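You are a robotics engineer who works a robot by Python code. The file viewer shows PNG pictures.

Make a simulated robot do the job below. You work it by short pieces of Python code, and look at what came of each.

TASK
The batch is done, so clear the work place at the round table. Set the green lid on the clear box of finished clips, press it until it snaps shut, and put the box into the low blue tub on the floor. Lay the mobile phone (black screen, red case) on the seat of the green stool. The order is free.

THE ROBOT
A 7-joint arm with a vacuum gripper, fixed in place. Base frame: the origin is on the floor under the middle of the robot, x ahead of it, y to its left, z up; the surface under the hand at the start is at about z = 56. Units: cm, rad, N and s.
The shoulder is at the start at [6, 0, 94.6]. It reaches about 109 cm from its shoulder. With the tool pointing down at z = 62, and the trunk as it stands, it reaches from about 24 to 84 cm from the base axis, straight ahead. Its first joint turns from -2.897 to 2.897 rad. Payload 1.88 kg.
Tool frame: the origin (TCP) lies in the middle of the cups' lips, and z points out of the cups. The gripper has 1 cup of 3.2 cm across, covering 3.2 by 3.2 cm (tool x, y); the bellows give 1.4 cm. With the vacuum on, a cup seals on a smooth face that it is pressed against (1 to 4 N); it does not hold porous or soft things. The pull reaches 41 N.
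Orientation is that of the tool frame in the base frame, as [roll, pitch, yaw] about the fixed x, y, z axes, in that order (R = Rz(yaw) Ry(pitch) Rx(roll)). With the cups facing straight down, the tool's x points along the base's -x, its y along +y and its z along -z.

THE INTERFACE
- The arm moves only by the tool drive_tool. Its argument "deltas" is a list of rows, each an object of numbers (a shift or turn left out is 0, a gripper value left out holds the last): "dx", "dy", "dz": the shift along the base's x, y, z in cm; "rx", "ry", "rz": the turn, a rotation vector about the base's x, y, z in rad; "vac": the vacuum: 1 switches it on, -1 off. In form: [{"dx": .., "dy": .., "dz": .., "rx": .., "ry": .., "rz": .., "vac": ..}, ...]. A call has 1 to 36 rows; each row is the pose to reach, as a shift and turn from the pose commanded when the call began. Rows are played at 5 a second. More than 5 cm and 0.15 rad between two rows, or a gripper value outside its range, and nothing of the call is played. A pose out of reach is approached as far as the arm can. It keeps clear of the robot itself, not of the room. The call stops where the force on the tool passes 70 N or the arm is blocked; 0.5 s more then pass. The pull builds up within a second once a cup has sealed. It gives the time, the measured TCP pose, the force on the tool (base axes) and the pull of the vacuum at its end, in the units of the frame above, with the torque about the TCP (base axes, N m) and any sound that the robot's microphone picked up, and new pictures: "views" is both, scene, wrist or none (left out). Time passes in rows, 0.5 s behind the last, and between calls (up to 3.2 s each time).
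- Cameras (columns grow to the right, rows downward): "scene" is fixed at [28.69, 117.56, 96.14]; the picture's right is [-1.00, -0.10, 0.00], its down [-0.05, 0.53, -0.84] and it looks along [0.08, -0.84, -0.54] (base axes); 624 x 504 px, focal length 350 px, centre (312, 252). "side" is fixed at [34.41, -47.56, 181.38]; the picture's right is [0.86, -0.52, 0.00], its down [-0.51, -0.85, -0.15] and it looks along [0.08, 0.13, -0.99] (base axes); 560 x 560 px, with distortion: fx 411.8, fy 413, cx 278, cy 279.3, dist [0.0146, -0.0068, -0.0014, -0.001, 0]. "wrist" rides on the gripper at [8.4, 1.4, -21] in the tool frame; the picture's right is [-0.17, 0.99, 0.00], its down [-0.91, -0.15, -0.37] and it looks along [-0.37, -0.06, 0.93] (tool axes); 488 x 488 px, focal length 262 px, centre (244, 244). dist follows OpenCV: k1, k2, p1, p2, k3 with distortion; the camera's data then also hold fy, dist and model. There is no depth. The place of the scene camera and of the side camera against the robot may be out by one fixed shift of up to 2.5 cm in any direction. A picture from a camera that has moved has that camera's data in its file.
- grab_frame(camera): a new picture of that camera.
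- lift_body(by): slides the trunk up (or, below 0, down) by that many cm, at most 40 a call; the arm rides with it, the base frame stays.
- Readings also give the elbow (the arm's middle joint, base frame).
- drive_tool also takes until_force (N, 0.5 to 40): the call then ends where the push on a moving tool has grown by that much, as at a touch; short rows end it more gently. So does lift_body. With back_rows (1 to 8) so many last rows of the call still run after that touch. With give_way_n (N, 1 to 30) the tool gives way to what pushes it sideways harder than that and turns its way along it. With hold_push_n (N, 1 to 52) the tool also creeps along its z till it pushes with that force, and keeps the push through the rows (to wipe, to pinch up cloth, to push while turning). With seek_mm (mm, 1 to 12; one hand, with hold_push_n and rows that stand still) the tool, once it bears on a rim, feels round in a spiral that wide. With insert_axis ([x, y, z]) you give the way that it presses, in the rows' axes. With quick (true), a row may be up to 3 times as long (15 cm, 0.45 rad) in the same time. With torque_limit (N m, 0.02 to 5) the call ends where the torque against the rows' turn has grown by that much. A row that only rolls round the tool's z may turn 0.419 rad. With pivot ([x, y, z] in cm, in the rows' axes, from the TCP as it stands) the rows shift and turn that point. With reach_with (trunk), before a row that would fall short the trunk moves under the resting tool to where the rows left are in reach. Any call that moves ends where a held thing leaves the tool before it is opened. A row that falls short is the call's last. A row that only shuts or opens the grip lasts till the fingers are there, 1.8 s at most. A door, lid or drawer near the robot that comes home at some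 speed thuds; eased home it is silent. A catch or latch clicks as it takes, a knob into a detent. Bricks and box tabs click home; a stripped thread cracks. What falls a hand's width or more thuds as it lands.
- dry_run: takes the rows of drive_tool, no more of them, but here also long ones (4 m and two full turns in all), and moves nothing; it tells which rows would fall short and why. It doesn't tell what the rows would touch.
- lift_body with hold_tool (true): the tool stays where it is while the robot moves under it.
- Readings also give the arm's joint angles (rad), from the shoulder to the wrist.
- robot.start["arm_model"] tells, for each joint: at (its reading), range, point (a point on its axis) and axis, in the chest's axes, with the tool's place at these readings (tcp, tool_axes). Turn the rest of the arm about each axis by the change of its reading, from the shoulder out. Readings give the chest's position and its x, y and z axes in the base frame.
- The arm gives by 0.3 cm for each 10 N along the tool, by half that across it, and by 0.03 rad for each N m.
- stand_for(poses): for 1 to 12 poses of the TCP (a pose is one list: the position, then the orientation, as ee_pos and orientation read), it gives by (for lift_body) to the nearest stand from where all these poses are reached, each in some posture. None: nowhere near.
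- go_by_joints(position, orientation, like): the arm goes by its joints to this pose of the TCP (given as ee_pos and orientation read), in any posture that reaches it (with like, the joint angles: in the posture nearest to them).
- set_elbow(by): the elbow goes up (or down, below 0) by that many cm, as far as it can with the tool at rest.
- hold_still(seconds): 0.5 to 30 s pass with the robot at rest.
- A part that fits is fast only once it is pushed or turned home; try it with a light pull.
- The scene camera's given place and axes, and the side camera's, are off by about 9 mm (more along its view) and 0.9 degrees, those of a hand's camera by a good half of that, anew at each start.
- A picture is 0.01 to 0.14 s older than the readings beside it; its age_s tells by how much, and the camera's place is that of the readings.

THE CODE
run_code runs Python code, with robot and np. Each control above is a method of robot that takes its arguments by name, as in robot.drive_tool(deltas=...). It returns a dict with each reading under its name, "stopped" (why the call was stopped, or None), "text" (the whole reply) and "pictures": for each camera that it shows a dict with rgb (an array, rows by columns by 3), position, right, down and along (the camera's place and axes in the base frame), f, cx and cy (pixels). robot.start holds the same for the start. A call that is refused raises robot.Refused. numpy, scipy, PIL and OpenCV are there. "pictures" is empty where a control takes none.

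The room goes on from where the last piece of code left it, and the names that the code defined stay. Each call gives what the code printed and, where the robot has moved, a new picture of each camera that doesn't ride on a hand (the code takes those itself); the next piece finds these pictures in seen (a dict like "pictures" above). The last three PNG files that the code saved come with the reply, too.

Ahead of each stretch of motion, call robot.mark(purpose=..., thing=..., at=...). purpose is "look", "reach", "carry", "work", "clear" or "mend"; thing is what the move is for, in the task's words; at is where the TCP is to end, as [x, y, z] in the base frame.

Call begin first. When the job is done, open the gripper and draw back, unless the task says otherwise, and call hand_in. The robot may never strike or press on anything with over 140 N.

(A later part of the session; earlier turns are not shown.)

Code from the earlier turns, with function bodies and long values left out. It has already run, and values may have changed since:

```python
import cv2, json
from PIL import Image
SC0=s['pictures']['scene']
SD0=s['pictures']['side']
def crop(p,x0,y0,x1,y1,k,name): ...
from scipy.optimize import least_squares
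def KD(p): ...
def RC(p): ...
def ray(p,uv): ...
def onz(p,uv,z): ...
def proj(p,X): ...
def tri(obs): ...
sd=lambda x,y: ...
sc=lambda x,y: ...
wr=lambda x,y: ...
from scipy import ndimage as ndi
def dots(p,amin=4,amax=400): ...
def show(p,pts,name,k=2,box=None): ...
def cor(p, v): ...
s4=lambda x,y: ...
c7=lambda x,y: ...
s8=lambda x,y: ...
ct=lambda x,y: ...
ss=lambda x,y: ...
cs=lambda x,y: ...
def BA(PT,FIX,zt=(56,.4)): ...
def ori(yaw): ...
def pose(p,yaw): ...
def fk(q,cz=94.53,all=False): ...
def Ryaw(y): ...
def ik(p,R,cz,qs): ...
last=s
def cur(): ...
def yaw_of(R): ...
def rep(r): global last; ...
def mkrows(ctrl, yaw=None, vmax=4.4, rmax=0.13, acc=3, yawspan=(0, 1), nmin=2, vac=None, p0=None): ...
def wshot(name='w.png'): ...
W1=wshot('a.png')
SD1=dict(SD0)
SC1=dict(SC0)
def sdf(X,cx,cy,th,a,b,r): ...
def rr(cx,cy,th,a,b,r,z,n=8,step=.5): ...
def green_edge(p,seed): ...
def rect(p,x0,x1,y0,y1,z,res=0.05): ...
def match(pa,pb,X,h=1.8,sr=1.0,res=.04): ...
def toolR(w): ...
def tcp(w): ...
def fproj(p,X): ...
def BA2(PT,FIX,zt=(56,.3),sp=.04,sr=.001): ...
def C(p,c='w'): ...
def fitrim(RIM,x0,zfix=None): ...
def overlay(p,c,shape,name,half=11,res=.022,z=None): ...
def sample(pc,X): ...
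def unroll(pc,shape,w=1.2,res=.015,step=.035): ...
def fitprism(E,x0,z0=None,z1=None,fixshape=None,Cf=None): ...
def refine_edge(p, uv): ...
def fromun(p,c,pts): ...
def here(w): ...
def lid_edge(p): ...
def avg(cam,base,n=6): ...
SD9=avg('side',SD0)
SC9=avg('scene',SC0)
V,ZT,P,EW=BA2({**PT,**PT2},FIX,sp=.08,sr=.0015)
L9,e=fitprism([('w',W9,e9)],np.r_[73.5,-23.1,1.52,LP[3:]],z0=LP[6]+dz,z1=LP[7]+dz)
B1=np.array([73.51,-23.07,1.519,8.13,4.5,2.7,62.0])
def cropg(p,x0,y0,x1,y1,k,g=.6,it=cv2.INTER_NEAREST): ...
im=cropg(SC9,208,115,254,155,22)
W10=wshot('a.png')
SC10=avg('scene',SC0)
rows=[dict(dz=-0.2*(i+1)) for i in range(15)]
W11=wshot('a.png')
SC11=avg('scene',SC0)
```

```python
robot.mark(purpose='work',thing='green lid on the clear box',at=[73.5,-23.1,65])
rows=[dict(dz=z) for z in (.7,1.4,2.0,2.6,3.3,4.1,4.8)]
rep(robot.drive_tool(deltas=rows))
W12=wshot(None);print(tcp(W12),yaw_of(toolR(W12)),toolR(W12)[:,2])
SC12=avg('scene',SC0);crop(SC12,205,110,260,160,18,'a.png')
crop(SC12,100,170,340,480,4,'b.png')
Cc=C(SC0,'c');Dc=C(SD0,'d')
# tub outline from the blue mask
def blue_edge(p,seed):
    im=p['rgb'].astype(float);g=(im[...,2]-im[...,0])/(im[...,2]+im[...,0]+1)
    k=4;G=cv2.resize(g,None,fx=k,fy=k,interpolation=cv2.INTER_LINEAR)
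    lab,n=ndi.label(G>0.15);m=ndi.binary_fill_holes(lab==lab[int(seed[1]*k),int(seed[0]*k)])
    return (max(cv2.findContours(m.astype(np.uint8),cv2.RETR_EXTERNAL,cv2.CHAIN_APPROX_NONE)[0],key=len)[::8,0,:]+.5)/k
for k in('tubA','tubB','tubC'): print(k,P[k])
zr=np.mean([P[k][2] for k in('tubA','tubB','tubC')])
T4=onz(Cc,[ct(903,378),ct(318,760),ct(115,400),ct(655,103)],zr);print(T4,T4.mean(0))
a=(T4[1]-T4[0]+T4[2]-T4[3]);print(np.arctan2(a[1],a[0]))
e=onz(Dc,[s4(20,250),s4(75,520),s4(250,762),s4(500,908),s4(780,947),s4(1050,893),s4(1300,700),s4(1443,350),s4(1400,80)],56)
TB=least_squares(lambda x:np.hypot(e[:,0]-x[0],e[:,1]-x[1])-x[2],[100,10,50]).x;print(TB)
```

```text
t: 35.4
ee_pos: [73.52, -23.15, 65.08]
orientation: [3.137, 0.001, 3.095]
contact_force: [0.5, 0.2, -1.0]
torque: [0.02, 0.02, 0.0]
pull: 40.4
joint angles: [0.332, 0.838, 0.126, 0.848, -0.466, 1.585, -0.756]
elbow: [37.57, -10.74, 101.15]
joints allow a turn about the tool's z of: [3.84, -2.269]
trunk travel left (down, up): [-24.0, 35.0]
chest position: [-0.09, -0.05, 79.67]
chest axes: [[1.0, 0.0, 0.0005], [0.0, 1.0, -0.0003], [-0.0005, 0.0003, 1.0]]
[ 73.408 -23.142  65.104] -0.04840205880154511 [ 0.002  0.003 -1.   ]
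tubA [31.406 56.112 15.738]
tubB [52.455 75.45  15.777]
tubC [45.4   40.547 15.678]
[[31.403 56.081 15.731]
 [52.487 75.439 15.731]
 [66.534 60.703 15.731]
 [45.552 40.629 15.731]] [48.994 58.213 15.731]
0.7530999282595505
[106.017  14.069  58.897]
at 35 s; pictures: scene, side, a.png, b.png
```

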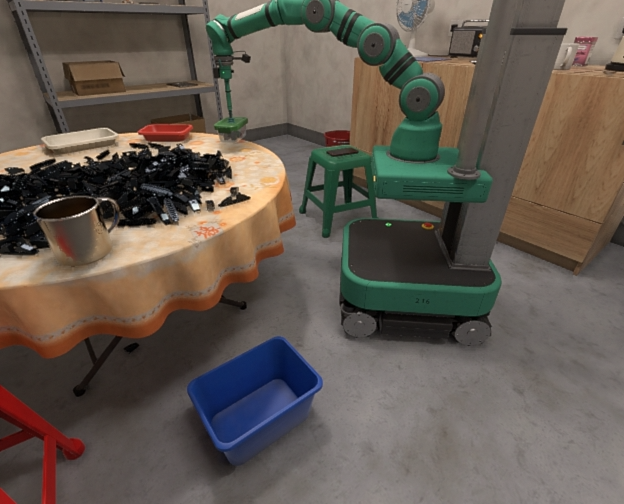

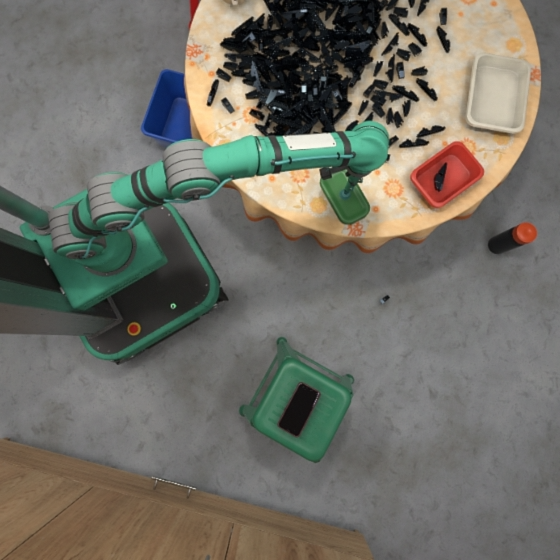

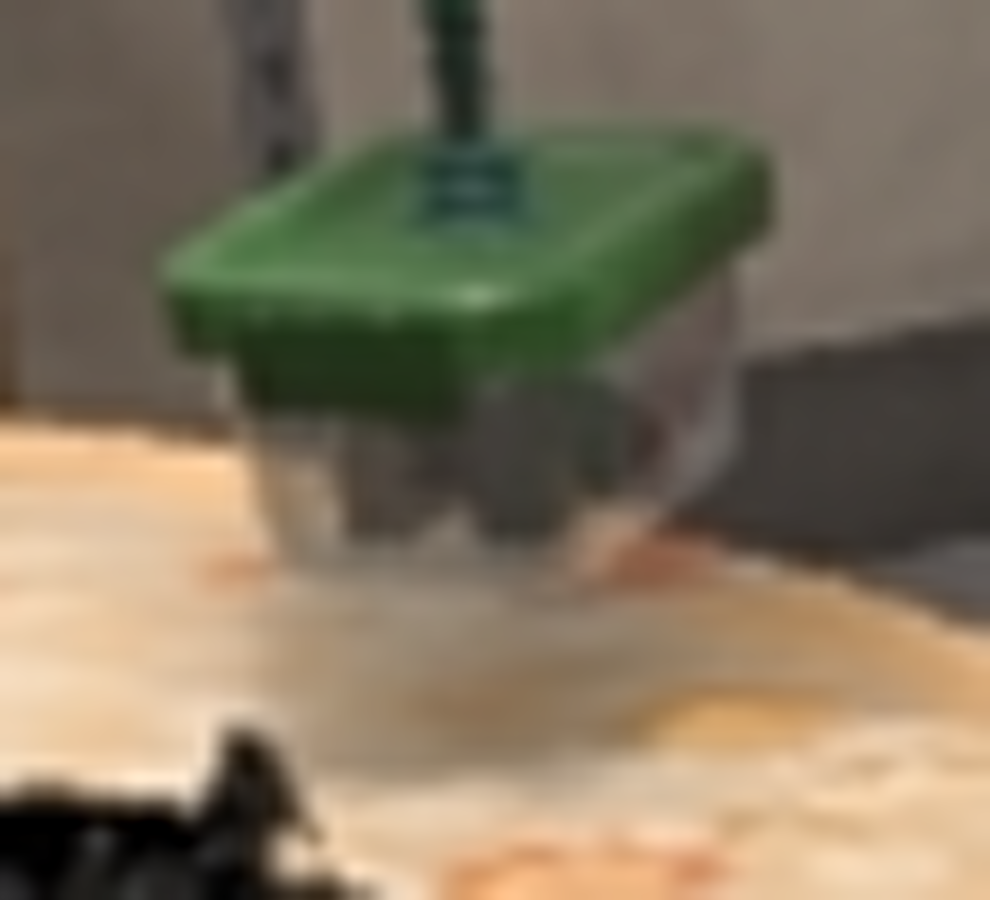

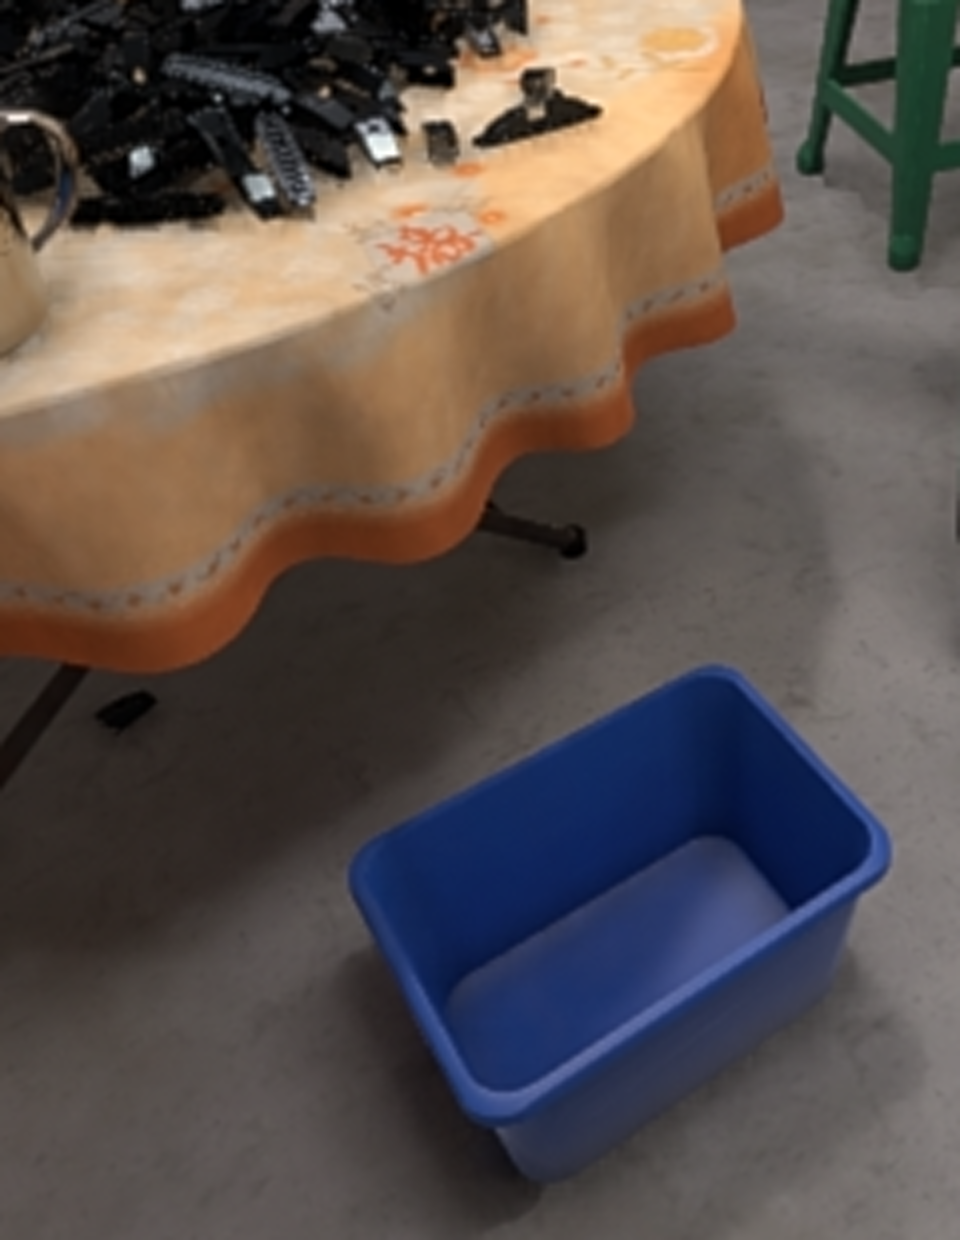

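```python
c4=lambda x,y:(100+x/4,170+y/4)
h1=tri([(Cc,c4(783,220)),(C(W1),wr(472,236))]);h2=tri([(Cc,c4(733,328)),(C(W1),wr(655,221))]);print(h1,h2)
zh=(h1[0][2]+h2[0][2])/2
H=onz(Cc,[c4(783,220),c4(733,328),c4(630,430),c4(600,450),c4(470,535),c4(420,562),c4(210,650),c4(150,672)],zh);print(H,np.hypot(*(H[:,:2]-TB[:2]).T)-TB[2])
TUB=T4.mean(0)[:2];ua=np.array([np.cos(.753),np.sin(.753)]);ub=np.array([-ua[1],ua[0]])
G=TUB-1.2*ua+1.2*ub;print(G,np.hypot(*(G-TB[:2]))-TB[2])
YT=.753-1.566
G1=G+3.5*ub-1*ua
rows,Q=mkrows([[73,-23,71.5],[52,-2,72],[41,45,70],[G1[0]-1,G1[1],56],[G1[0],G1[1],40],[G[0],G[1],30]],yaw=YT,p0=here(W12),yawspan=(.08,.72),vmax=4.4)
print(len(rows))
q=np.array(last['joint angles']);y0=yaw_of(cur()[1])
def linkclear(q,cz):
    p,R,J=fk(q,cz,True);J=np.vstack([J[1:],p]);S=np.vstack([np.linspace(J[i],J[i+1],10) for i in range(len(J)-1)])
    dr=np.hypot(*(S[:,:2]-TB[:2]).T)-TB[2];dz=np.maximum(S[:,2]-56,zh-S[:,2])
    return np.hypot(np.maximum(dr,0),np.maximum(dz,0)).min(),J
for r_,p in zip(rows,Q):
    q,e=ik(p,Ryaw(y0+r_['rz']),79.6,q)
    o=rr(p[0],p[1],y0+r_['rz']+1.566,8.5,4.9,3,0)
    print(p.round(1),'box-edge gap %.1f'%(np.hypot(*(o[:,:2]-TB[:2]).T).min()-TB[2]),'link %.1f'%linkclear(q,79.6)[0],q.round(2),round(e,2))
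q2,e=ik(np.r_[G,6.4],Ryaw(YT),79.6-21,q);print(q2,e,linkclear(q2,79.6-21))
print(robot.dry_run(deltas=rows)['text'])
```

```text
(array([43.927, 10.681, 39.497]), [[-0.2, 0.0], [-0.1, -0.4]]) (array([45.426, 28.137, 39.399]), [[-0.3, 0.0], [-0.1, -0.6]])
[[43.874 10.572 39.448]
 [45.31  28.197 39.448]
 [50.19  41.72  39.448]
 [51.688 44.119 39.448]
 [57.604 53.358 39.448]
 [59.822 56.054 39.448]
 [68.998 64.27  39.448]
 [71.5   66.182 39.448]] [3.345 3.433 3.403 3.189 3.453 3.527 3.477 3.611]
[47.298 58.268] 14.59824331230147
32
[ 73.3 -23.   66.2] box-edge gap -17.9 link 10.2 [ 0.33  0.82  0.12  0.85 -0.48  1.6  -0.76] 0.0
[ 72.5 -22.4  68. ] box-edge gap -17.8 link 12.0 [ 0.32  0.78  0.12  0.89 -0.48  1.62 -0.76] 0.0
[ 70.6 -20.5  69.9] box-edge gap -17.6 link 13.9 [ 0.31  0.68  0.15  0.98 -0.47  1.59 -0.73] 0.0
[ 67.7 -17.7  71.1] box-edge gap -17.2 link 15.1 [ 0.28  0.54  0.2   1.12 -0.45  1.53 -0.67] 0.0
[ 64.6 -14.6  71.6] box-edge gap -16.4 link 15.6 [ 0.24  0.41  0.25  1.26 -0.42  1.46 -0.57] 0.0
[ 61.6 -11.6  71.8] box-edge gap -15.4 link 15.8 [ 0.2   0.29  0.29  1.38 -0.4   1.4  -0.47] 0.0
[58.8 -8.3 71.8] box-edge gap -14.3 link 15.8 [ 0.15  0.19  0.32  1.48 -0.38  1.36 -0.36] 0.0
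[56.4 -4.7 71.8] box-edge gap -13.4 link 15.8 [ 0.09  0.11  0.35  1.56 -0.37  1.32 -0.24] 0.0
[54.3 -0.9 71.7] box-edge gap -12.4 link 15.7 [ 0.02  0.04  0.37  1.63 -0.36  1.3  -0.12] 0.0
[52.5  3.  71.6] box-edge gap -11.4 link 15.6 [-0.06 -0.01  0.38  1.68 -0.36  1.28  0.01] 0.0
[50.8  7.  71.5] box-edge gap -10.3 link 15.5 [-0.16 -0.04  0.39  1.71 -0.35  1.27  0.15] 0.0
[49.4 11.  71.4] box-edge gap -9.1 link 15.4 [-0.25 -0.06  0.4   1.72 -0.35  1.26  0.28] 0.0
[48.1 15.2 71.3] box-edge gap -7.8 link 15.3 [-0.35 -0.06  0.41  1.72 -0.35  1.26  0.42] 0.0
[47.  19.3 71.1] box-edge gap -6.3 link 15.1 [-0.44 -0.05  0.42  1.7  -0.35  1.26  0.56] 0.0
[46.  23.5 70.9] box-edge gap -4.7 link 15.0 [-0.53 -0.02  0.42  1.67 -0.35  1.26  0.69] 0.0
[45.1 27.7 70.6] box-edge gap -2.9 link 15.0 [-0.62  0.02  0.42  1.63 -0.35  1.27  0.81] 0.0
[44.2 31.9 70.2] box-edge gap -0.9 link 15.2 [-0.7   0.07  0.41  1.57 -0.36  1.28  0.93] 0.0
[43.4 36.1 69.5] box-edge gap 1.2 link 15.5 [-0.77  0.13  0.41  1.51 -0.36  1.29  1.04] 0.0
[42.8 40.3 68.7] box-edge gap 3.4 link 15.9 [-0.83  0.21  0.4   1.43 -0.36  1.3   1.14] 0.0
[42.2 44.4 67.5] box-edge gap 5.6 link 16.4 [-0.89  0.3   0.39  1.35 -0.37  1.31  1.24] 0.0
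[41.9 48.4 65.8] box-edge gap 7.7 link 16.9 [-0.93  0.39  0.37  1.26 -0.37  1.32  1.32] 0.0
[42.  52.  63.5] box-edge gap 9.4 link 17.2 [-0.97  0.5   0.35  1.16 -0.37  1.33  1.39] 0.0
[42.5 55.  60.5] box-edge gap 10.7 link 17.3 [-0.99  0.62  0.34  1.07 -0.37  1.32  1.43] 0.0
[42.9 57.6 57. ] box-edge gap 11.9 link 17.8 [-1.    0.73  0.32  0.98 -0.37  1.31  1.45] 0.0
[43.3 59.3 53.1] box-edge gap 12.7 link 18.5 [-1.01  0.83  0.31  0.91 -0.36  1.29  1.46] 0.0
[43.6 60.1 48.9] box-edge gap 13.0 link 18.7 [-1.01  0.91  0.31  0.86 -0.34  1.24  1.48] 0.0
[44.  60.1 44.6] box-edge gap 12.7 link 18.3 [-1.01  0.98  0.33  0.83 -0.33  1.19  1.5 ] 0.0
[44.7 59.8 40.3] box-edge gap 11.9 link 17.6 [-1.    1.05  0.33  0.79 -0.31  1.14  1.5 ] 0.0
[45.6 59.3 36.2] box-edge gap 10.9 link 16.6 [-0.98  1.14  0.33  0.74 -0.3   1.1   1.5 ] 0.0
[46.4 58.8 33.1] box-edge gap 10.0 link 15.6 [-0.97  1.21  0.32  0.69 -0.29  1.08  1.49] 0.0
[47.  58.5 31. ] box-edge gap 9.3 link 15.0 [-0.96  1.26  0.31  0.66 -0.29  1.07  1.48] 0.0
[47.3 58.3 30. ] box-edge gap 9.0 link 14.6 [-0.95  1.29  0.3   0.64 -0.29  1.07  1.48] 0.0
[-0.955  1.361  0.281  0.594 -0.285  1.06   1.483] 2.637643853325887e-05 (np.float64(14.583280187168013), array([[ 6.022, -0.042, 58.66 ],
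       [17.224, 15.78 , 62.811],
       [28.491, 31.704, 57.481],
       [35.469, 41.56 , 53.035],
       [47.3  , 58.273, 37.   ],
       [47.3  , 58.268, 30.   ],
       [47.298, 58.268,  6.4  ]]))
every row is in reach
at 35 s; pictures: scene, side
```

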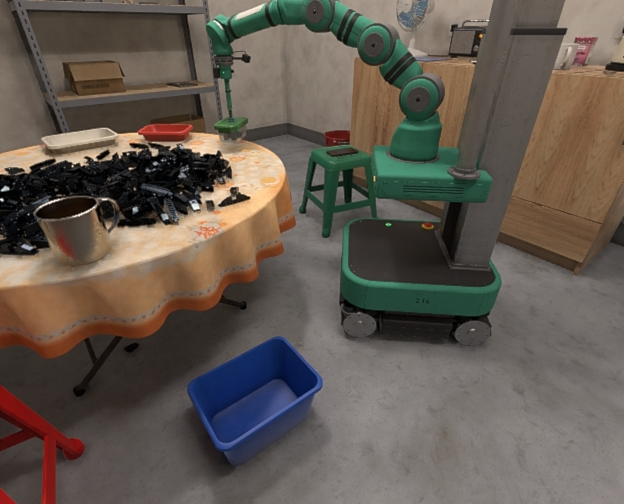

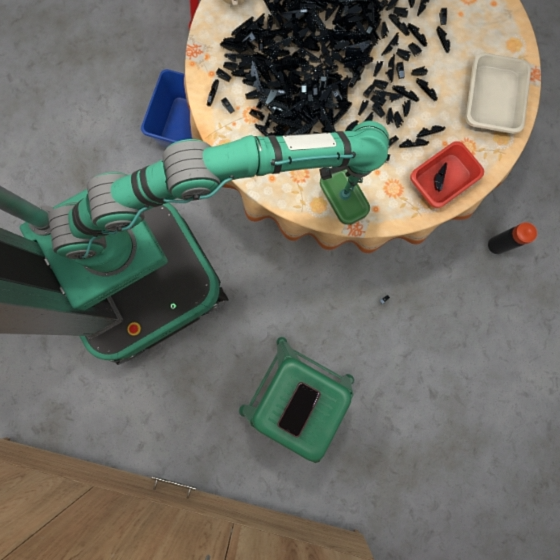

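```python
robot.mark(purpose='carry',thing='clear box of finished clips',at=[float(G[0]),float(G[1]),6.6])
rep(robot.drive_tool(deltas=rows))
W13=wshot('a.png');print(tcp(W13),yaw_of(toolR(W13)),toolR(W13)[:,2])
SC13=avg('scene',SC0,3);crop(SC13,170,250,340,480,5,'b.png')
```

```text
t: 42.2
ee_pos: [47.43, 58.27, 29.8]
orientation: [3.14, -0.003, 2.331]
contact_force: [0.2, 0.1, -1.4]
torque: [0.01, 0.01, -0.01]
pull: 40.2
joint angles: [-0.951, 1.286, 0.319, 0.62, -0.284, 1.072, 1.473]
elbow: [28.33, 31.58, 80.95]
joints allow a turn about the tool's z of: [1.571, -4.363]
trunk travel left (down, up): [-24.0, 35.0]
chest position: [-0.09, -0.04, 79.67]
chest axes: [[1.0, 0.0, 0.0005], [0.0, 1.0, -0.0005], [-0.0005, 0.0005, 1.0]]
[47.479 58.225 29.841] -0.8123202558151381 [-0.001  0.001 -1.   ]
at 42 s; pictures: scene, side, a.png, b.png
```

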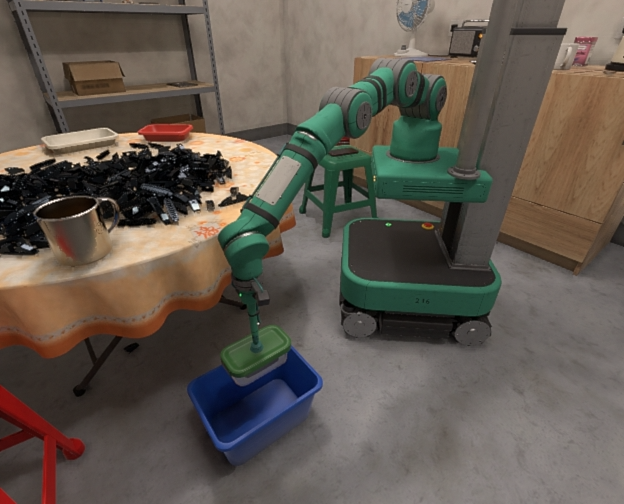

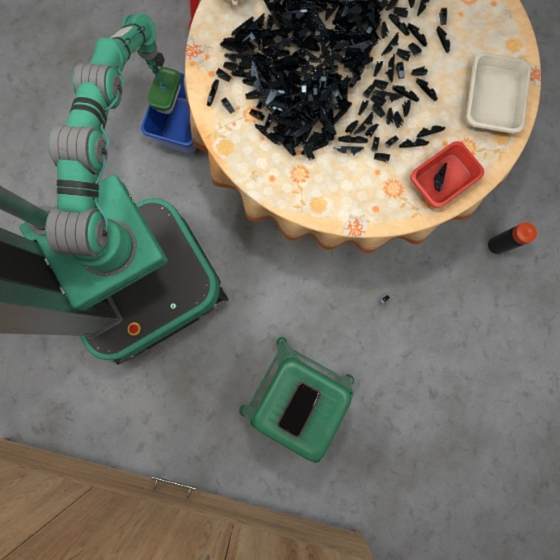

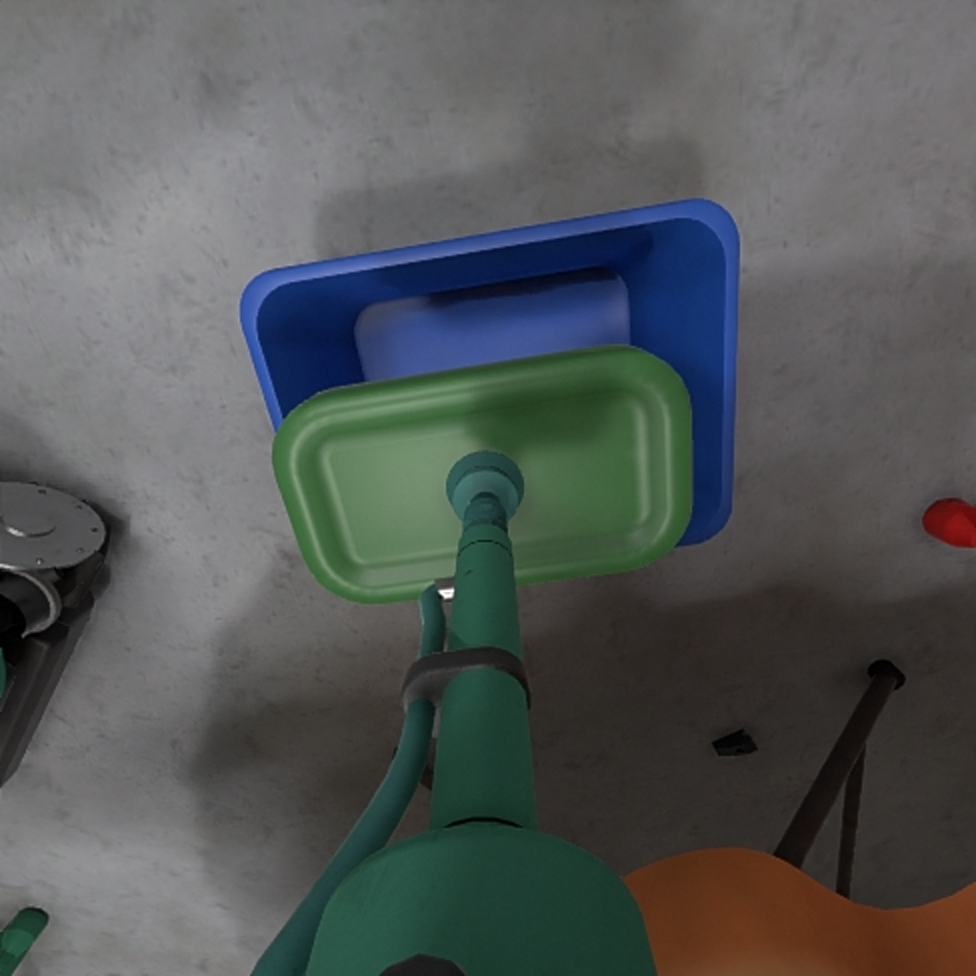

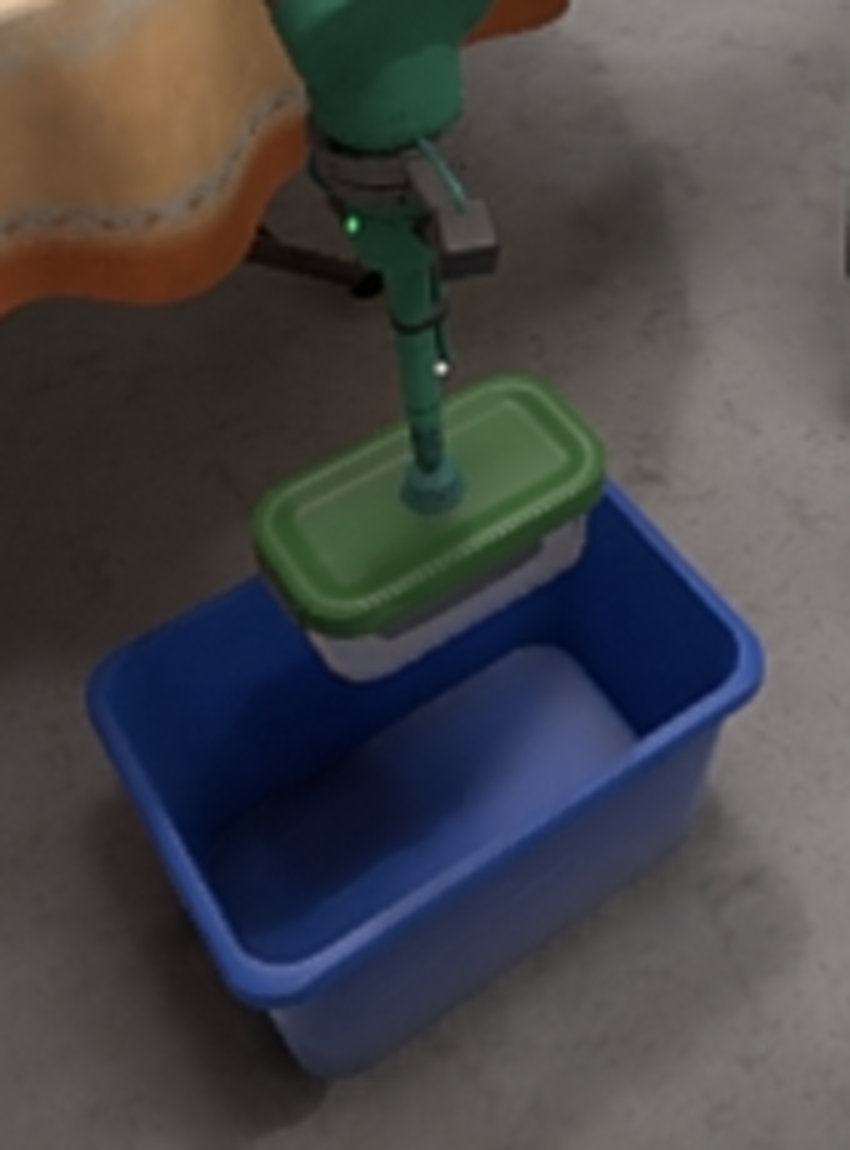

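```python
Wc=C(W13);p=tcp(W13)[:2]
loc=lambda X:np.c_[(X[:,:2]-p)@ua,(X[:,:2]-p)@ub]
rim=loc(onz(Wc,[wr(265,360),wr(500,247),wr(722,400),wr(700,535)],15.8));flo=loc(onz(Wc,[wr(360,360),wr(500,284),wr(629,320)],.4))
print(rim,flo)
print(tri([(Wc,wr(622,273)),(C(SC0,'c'),ct(395,870))]))
assert flo[0,0]<-9.5 and flo[2,0]>9.5 and flo[1,1]>5.6
rep(robot.lift_body(by=-21))
if last['stopped'] is None and last['pull']>30:
    rep(robot.drive_tool(deltas=[dict(dz=-0.3*(i+1)) for i in range(14)],until_force=4))
W14=wshot('a.png');print(tcp(W14))
SC14=avg('scene',SC0,3);crop(SC14,170,250,340,480,5,'b.png')
```

```text
[[-13.727   5.292]
 [  2.369   9.537]
 [ 15.719  -2.009]
 [ 14.229 -12.073]] [[-11.608   2.587]
 [  2.366   7.131]
 [ 13.569   2.265]]
(array([52.553, 71.864,  0.228]), [[-1.1, -0.7], [-0.8, -0.1]])
t: 47.6
ee_pos: [47.43, 58.31, 13.08]
orientation: [3.14, -0.003, 2.331]
contact_force: [0.2, 0.8, -0.8]
torque: [0.0, 0.03, -0.02]
pull: 39.8
joint angles: [-0.953, 1.323, 0.321, 0.581, -0.284, 1.07, 1.475]
elbow: [28.28, 31.44, 63.98]
out of reach, approached as far as the arm can: row 1
trunk travel left (down, up): [-8.8, 50.2]
chest position: [-0.05, 0.04, 64.54]
chest axes: [[1.0, 0.0, 0.0005], [0.0, 1.0, -0.0005], [-0.0005, 0.0005, 1.0]]
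t: 50.9
ee_pos: [47.44, 58.37, 8.87]
orientation: [3.141, -0.003, 2.331]
contact_force: [-0.6, -0.3, -1.5]
torque: [-0.03, 0.0, 0.0]
pull: 40.7
joint angles: [-0.951, 1.466, 0.262, 0.492, -0.286, 1.075, 1.471]
elbow: [28.39, 31.61, 59.48]
joints allow a turn about the tool's z of: [1.571, -4.363]
trunk travel left (down, up): [-8.8, 50.2]
chest position: [-0.05, 0.04, 64.54]
chest axes: [[1.0, 0.0, 0.0004], [0.0, 1.0, -0.0005], [-0.0004, 0.0005, 1.0]]
[47.456 58.24   8.919]
at 51 s; pictures: scene, side, a.png, b.png
```

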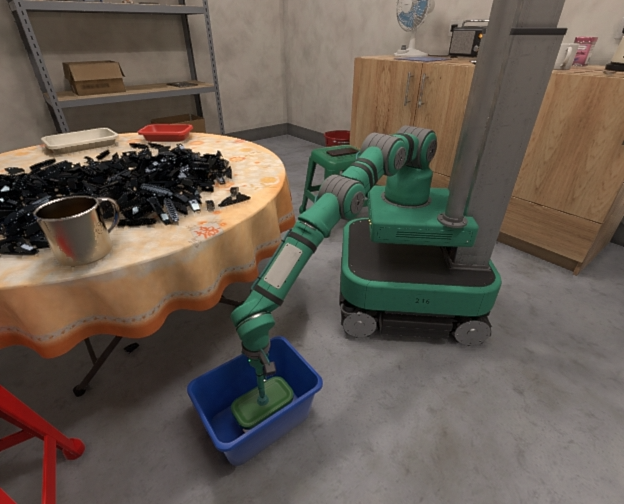

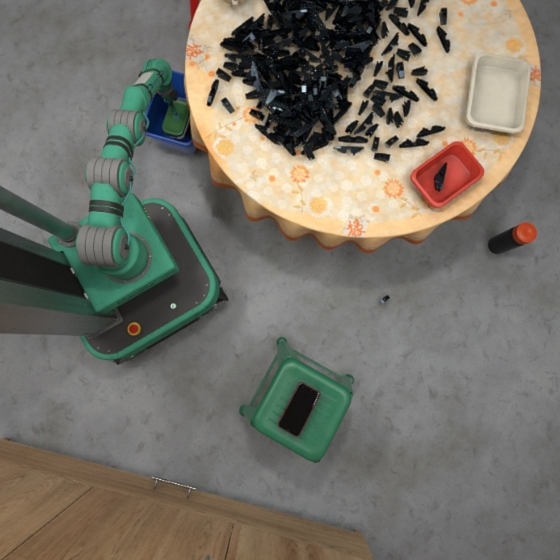

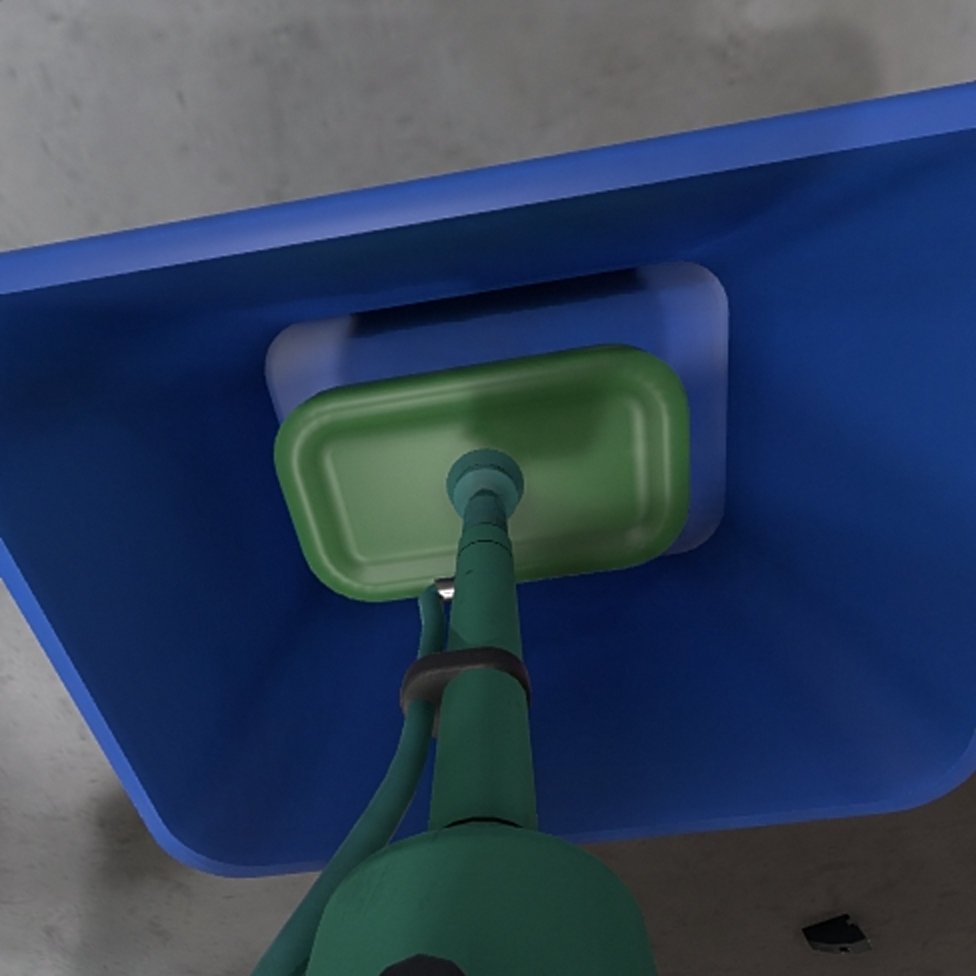

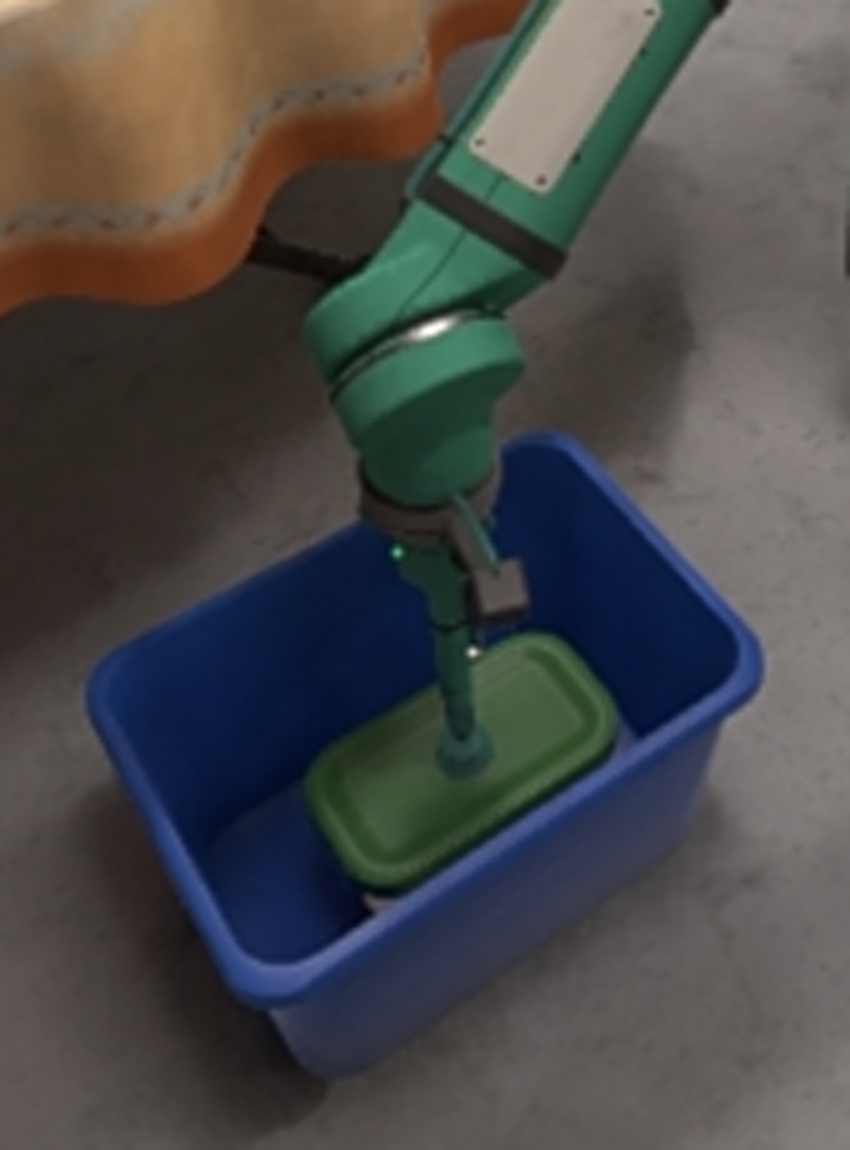

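```python
rows=[dict(dz=-0.3*(i+1)) for i in range(12)]
d=robot.dry_run(deltas=rows);print(d['text'])
if 'would fall short' not in d['text']:
    rep(robot.drive_tool(deltas=rows,until_force=4))
    W15=wshot('a.png');print(tcp(W15))
```

```text
every row is in reach
t: 53.2
ee_pos: [47.29, 58.28, 6.82]
orientation: [3.14, -0.001, 2.331]
contact_force: [-0.1, 0.8, -0.9]
torque: [0.03, -0.02, 0.02]
pull: 40.4
joint angles: [-0.955, 1.546, 0.223, 0.443, -0.29, 1.084, 1.471]
elbow: [28.43, 31.29, 57.27]
joints allow a turn about the tool's z of: [1.571, -4.363]
trunk travel left (down, up): [-8.8, 50.2]
chest position: [-0.05, 0.04, 64.53]
chest axes: [[1.0, 0.0, 0.0005], [0.0, 1.0, -0.0004], [-0.0005, 0.0004, 1.0]]
stopped in row 9: the force on the tool changed by as much as was asked; the commanded pose now lies on the row's line, as far along as the tool got
[47.351 58.26   6.763]
at 53 s; pictures: scene, side, a.png
```

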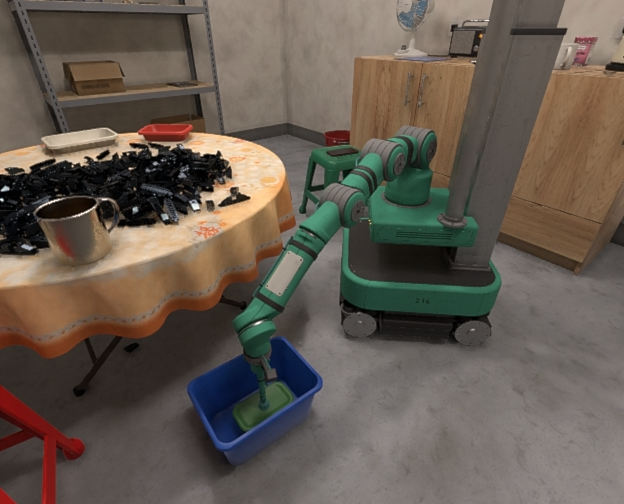

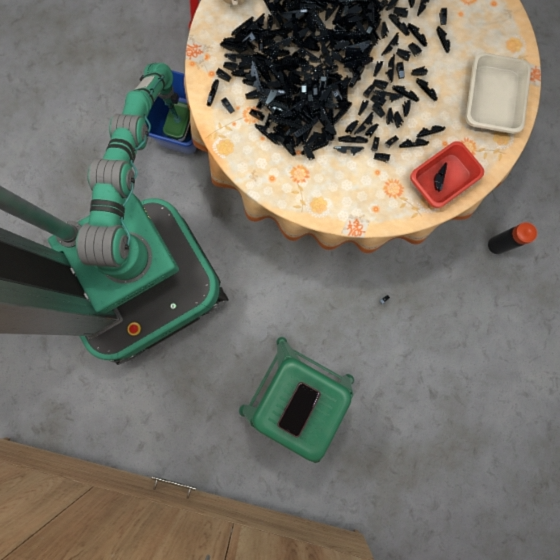

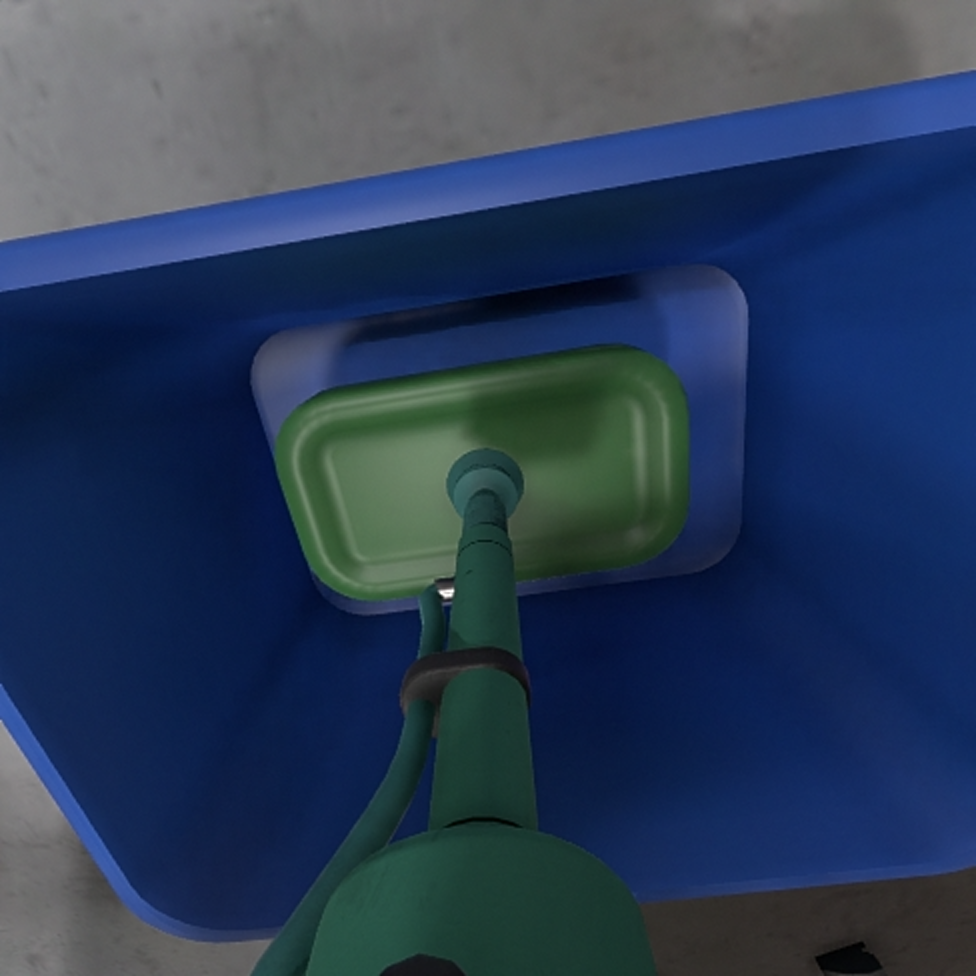

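```python
robot.mark(purpose='clear',thing='clear box of finished clips',at=[45.5,57.5,30])
rep(robot.drive_tool(deltas=[dict(vac=-1)]))
if last['pull']<2:
    rows,Q=mkrows([[47.3,58.3,20],[45.5,57.5,30]])
    rep(robot.drive_tool(deltas=rows))
W16=wshot('a.png')
SCe=avg('scene',SC0,3);SDe=avg('side',SD0,3)
Image.fromarray(np.hstack([cropg(SCe,175,325,335,475,5,.8,cv2.INTER_CUBIC),cropg(SDe,225,325,375,475,5,.8,cv2.INTER_CUBIC)])).save('b.png')
df=lambda a,b:np.clip(np.abs(a['rgb'].astype(int)-b['rgb'])*3,0,255).astype(np.uint8)
Image.fromarray(np.hstack([np.pad(df(SCe,SC0),((0,56),(0,0),(0,0))),df(SDe,SD0)])).save('c.png')
```

```text
t: 54.7
ee_pos: [47.46, 58.45, 6.75]
orientation: [3.141, -0.001, 2.331]
contact_force: [0.1, 1.0, 0.8]
mean force: [-0.08, 0.04, 0.05]
torque: [0.02, 0.01, 0.0]
pull: 0.0
joint angles: [-0.953, 1.545, 0.223, 0.445, -0.29, 1.086, 1.47]
elbow: [28.37, 31.16, 57.55]
joints allow a turn about the tool's z of: [1.571, -4.363]
trunk travel left (down, up): [-8.8, 50.2]
chest position: [0.03, 0.23, 64.4]
chest axes: [[1.0, 0.0, -0.0005], [0.0, 1.0, -0.0016], [0.0005, 0.0016, 1.0]]
t: 56.9
ee_pos: [45.47, 57.31, 29.94]
orientation: [3.141, -0.001, 2.331]
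contact_force: [-0.3, 0.2, -0.7]
torque: [-0.03, 0.01, 0.0]
pull: 0.1
joint angles: [-0.967, 0.883, 0.405, 0.873, -0.309, 1.145, 1.464]
elbow: [26.3, 29.07, 78.78]
joints allow a turn about the tool's z of: [1.571, -4.363]
trunk travel left (down, up): [-8.8, 50.2]
chest position: [0.03, 0.23, 64.4]
chest axes: [[1.0, 0.0, -0.0005], [0.0, 1.0, -0.0016], [0.0005, 0.0016, 1.0]]
at 57 s; pictures: scene, side, a.png, b.png, c.png
```

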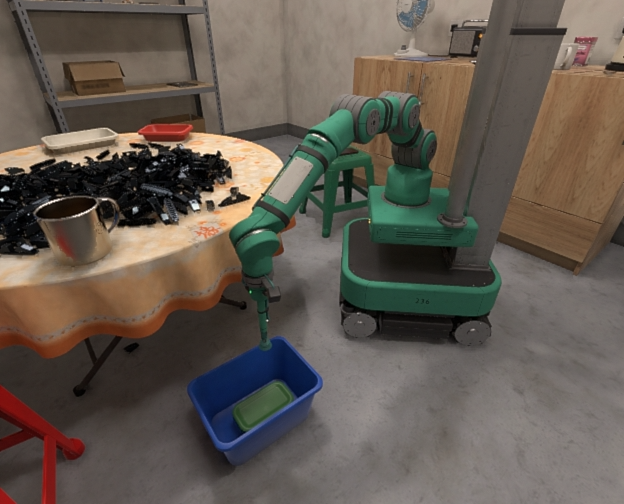

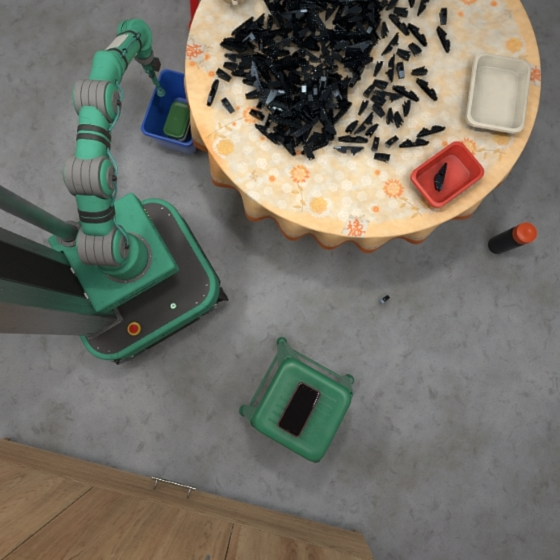

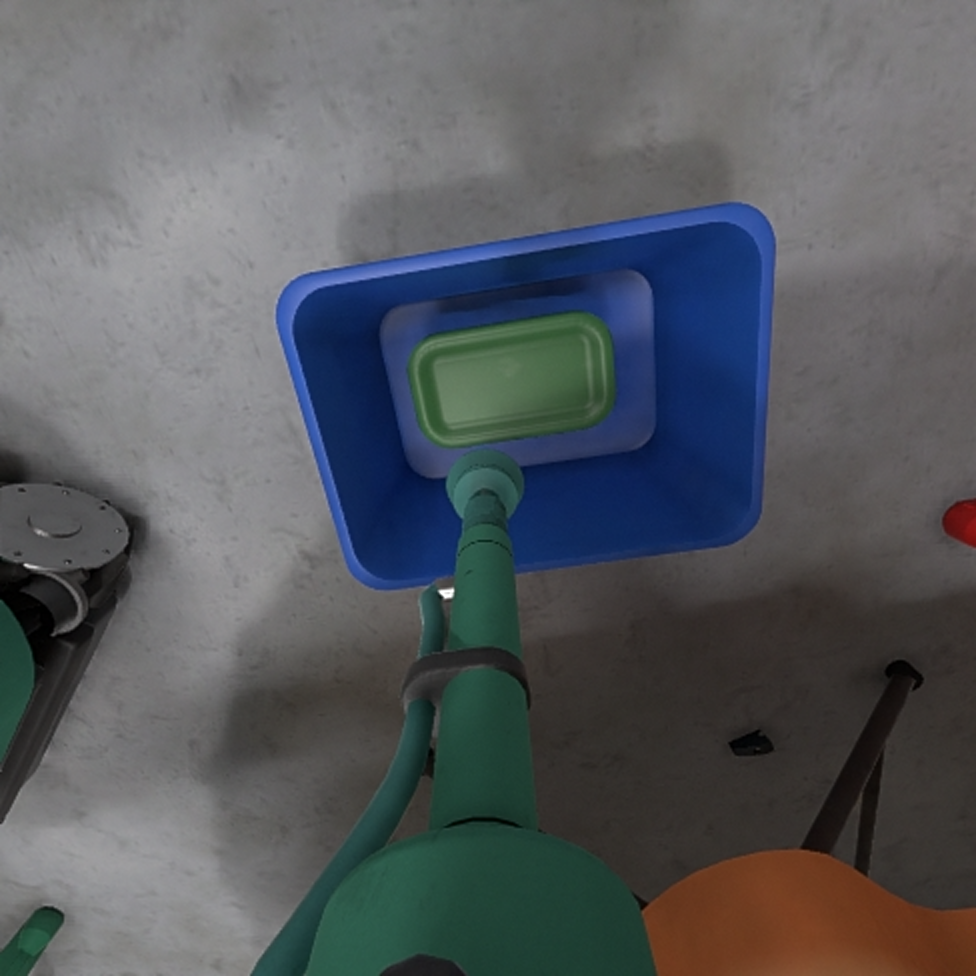

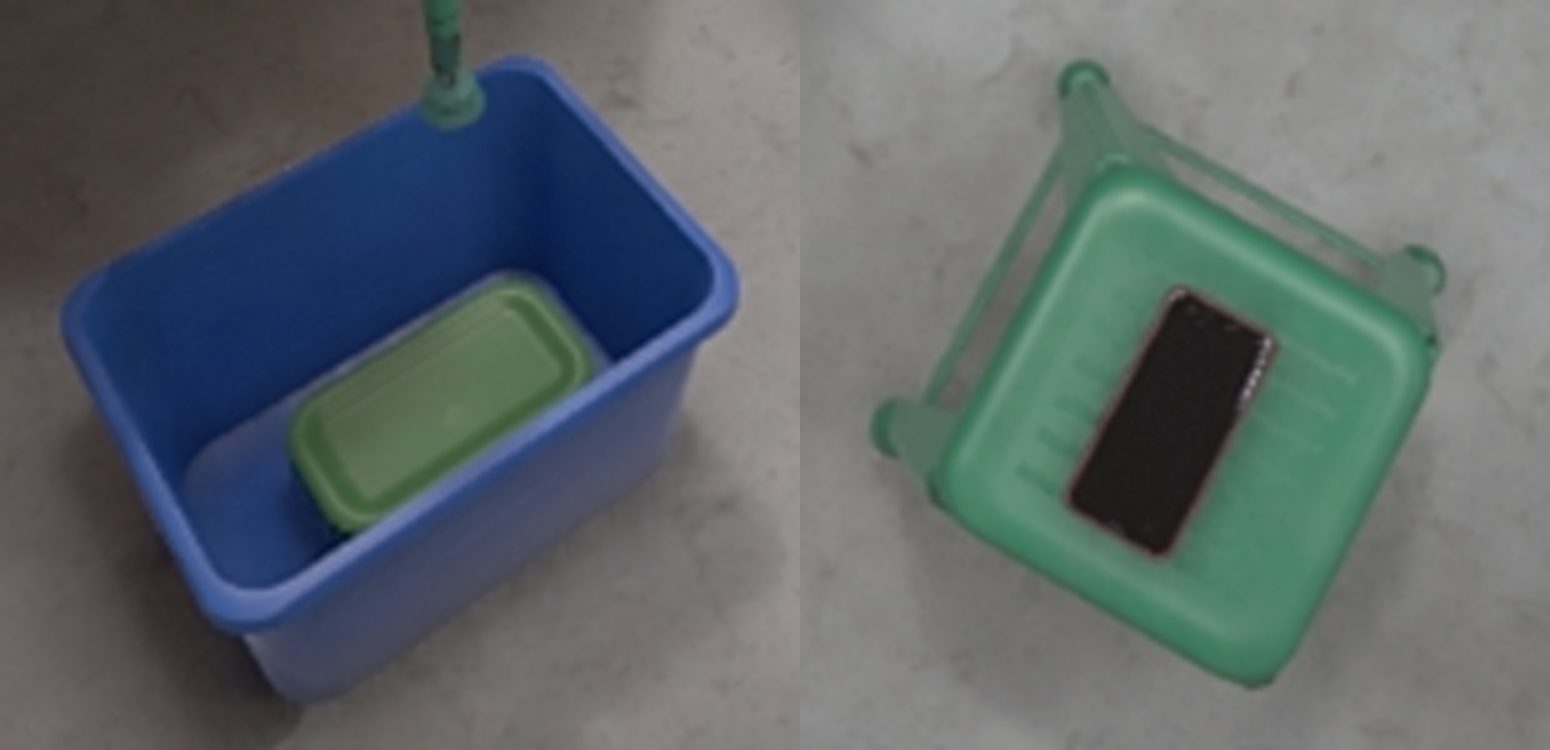

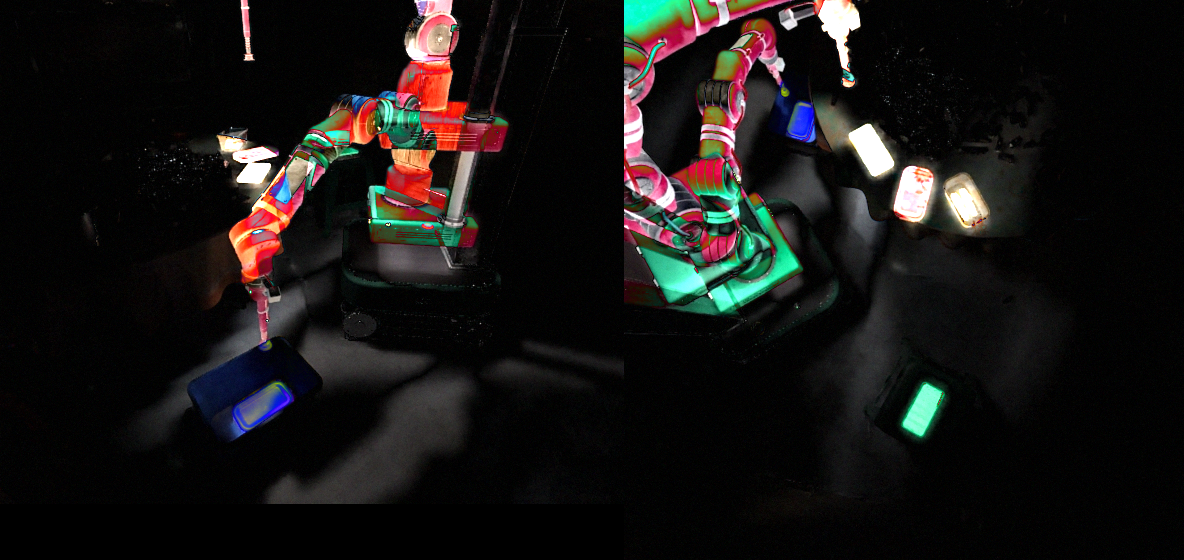

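Request:
hand_in()

```text
Handed in.
```

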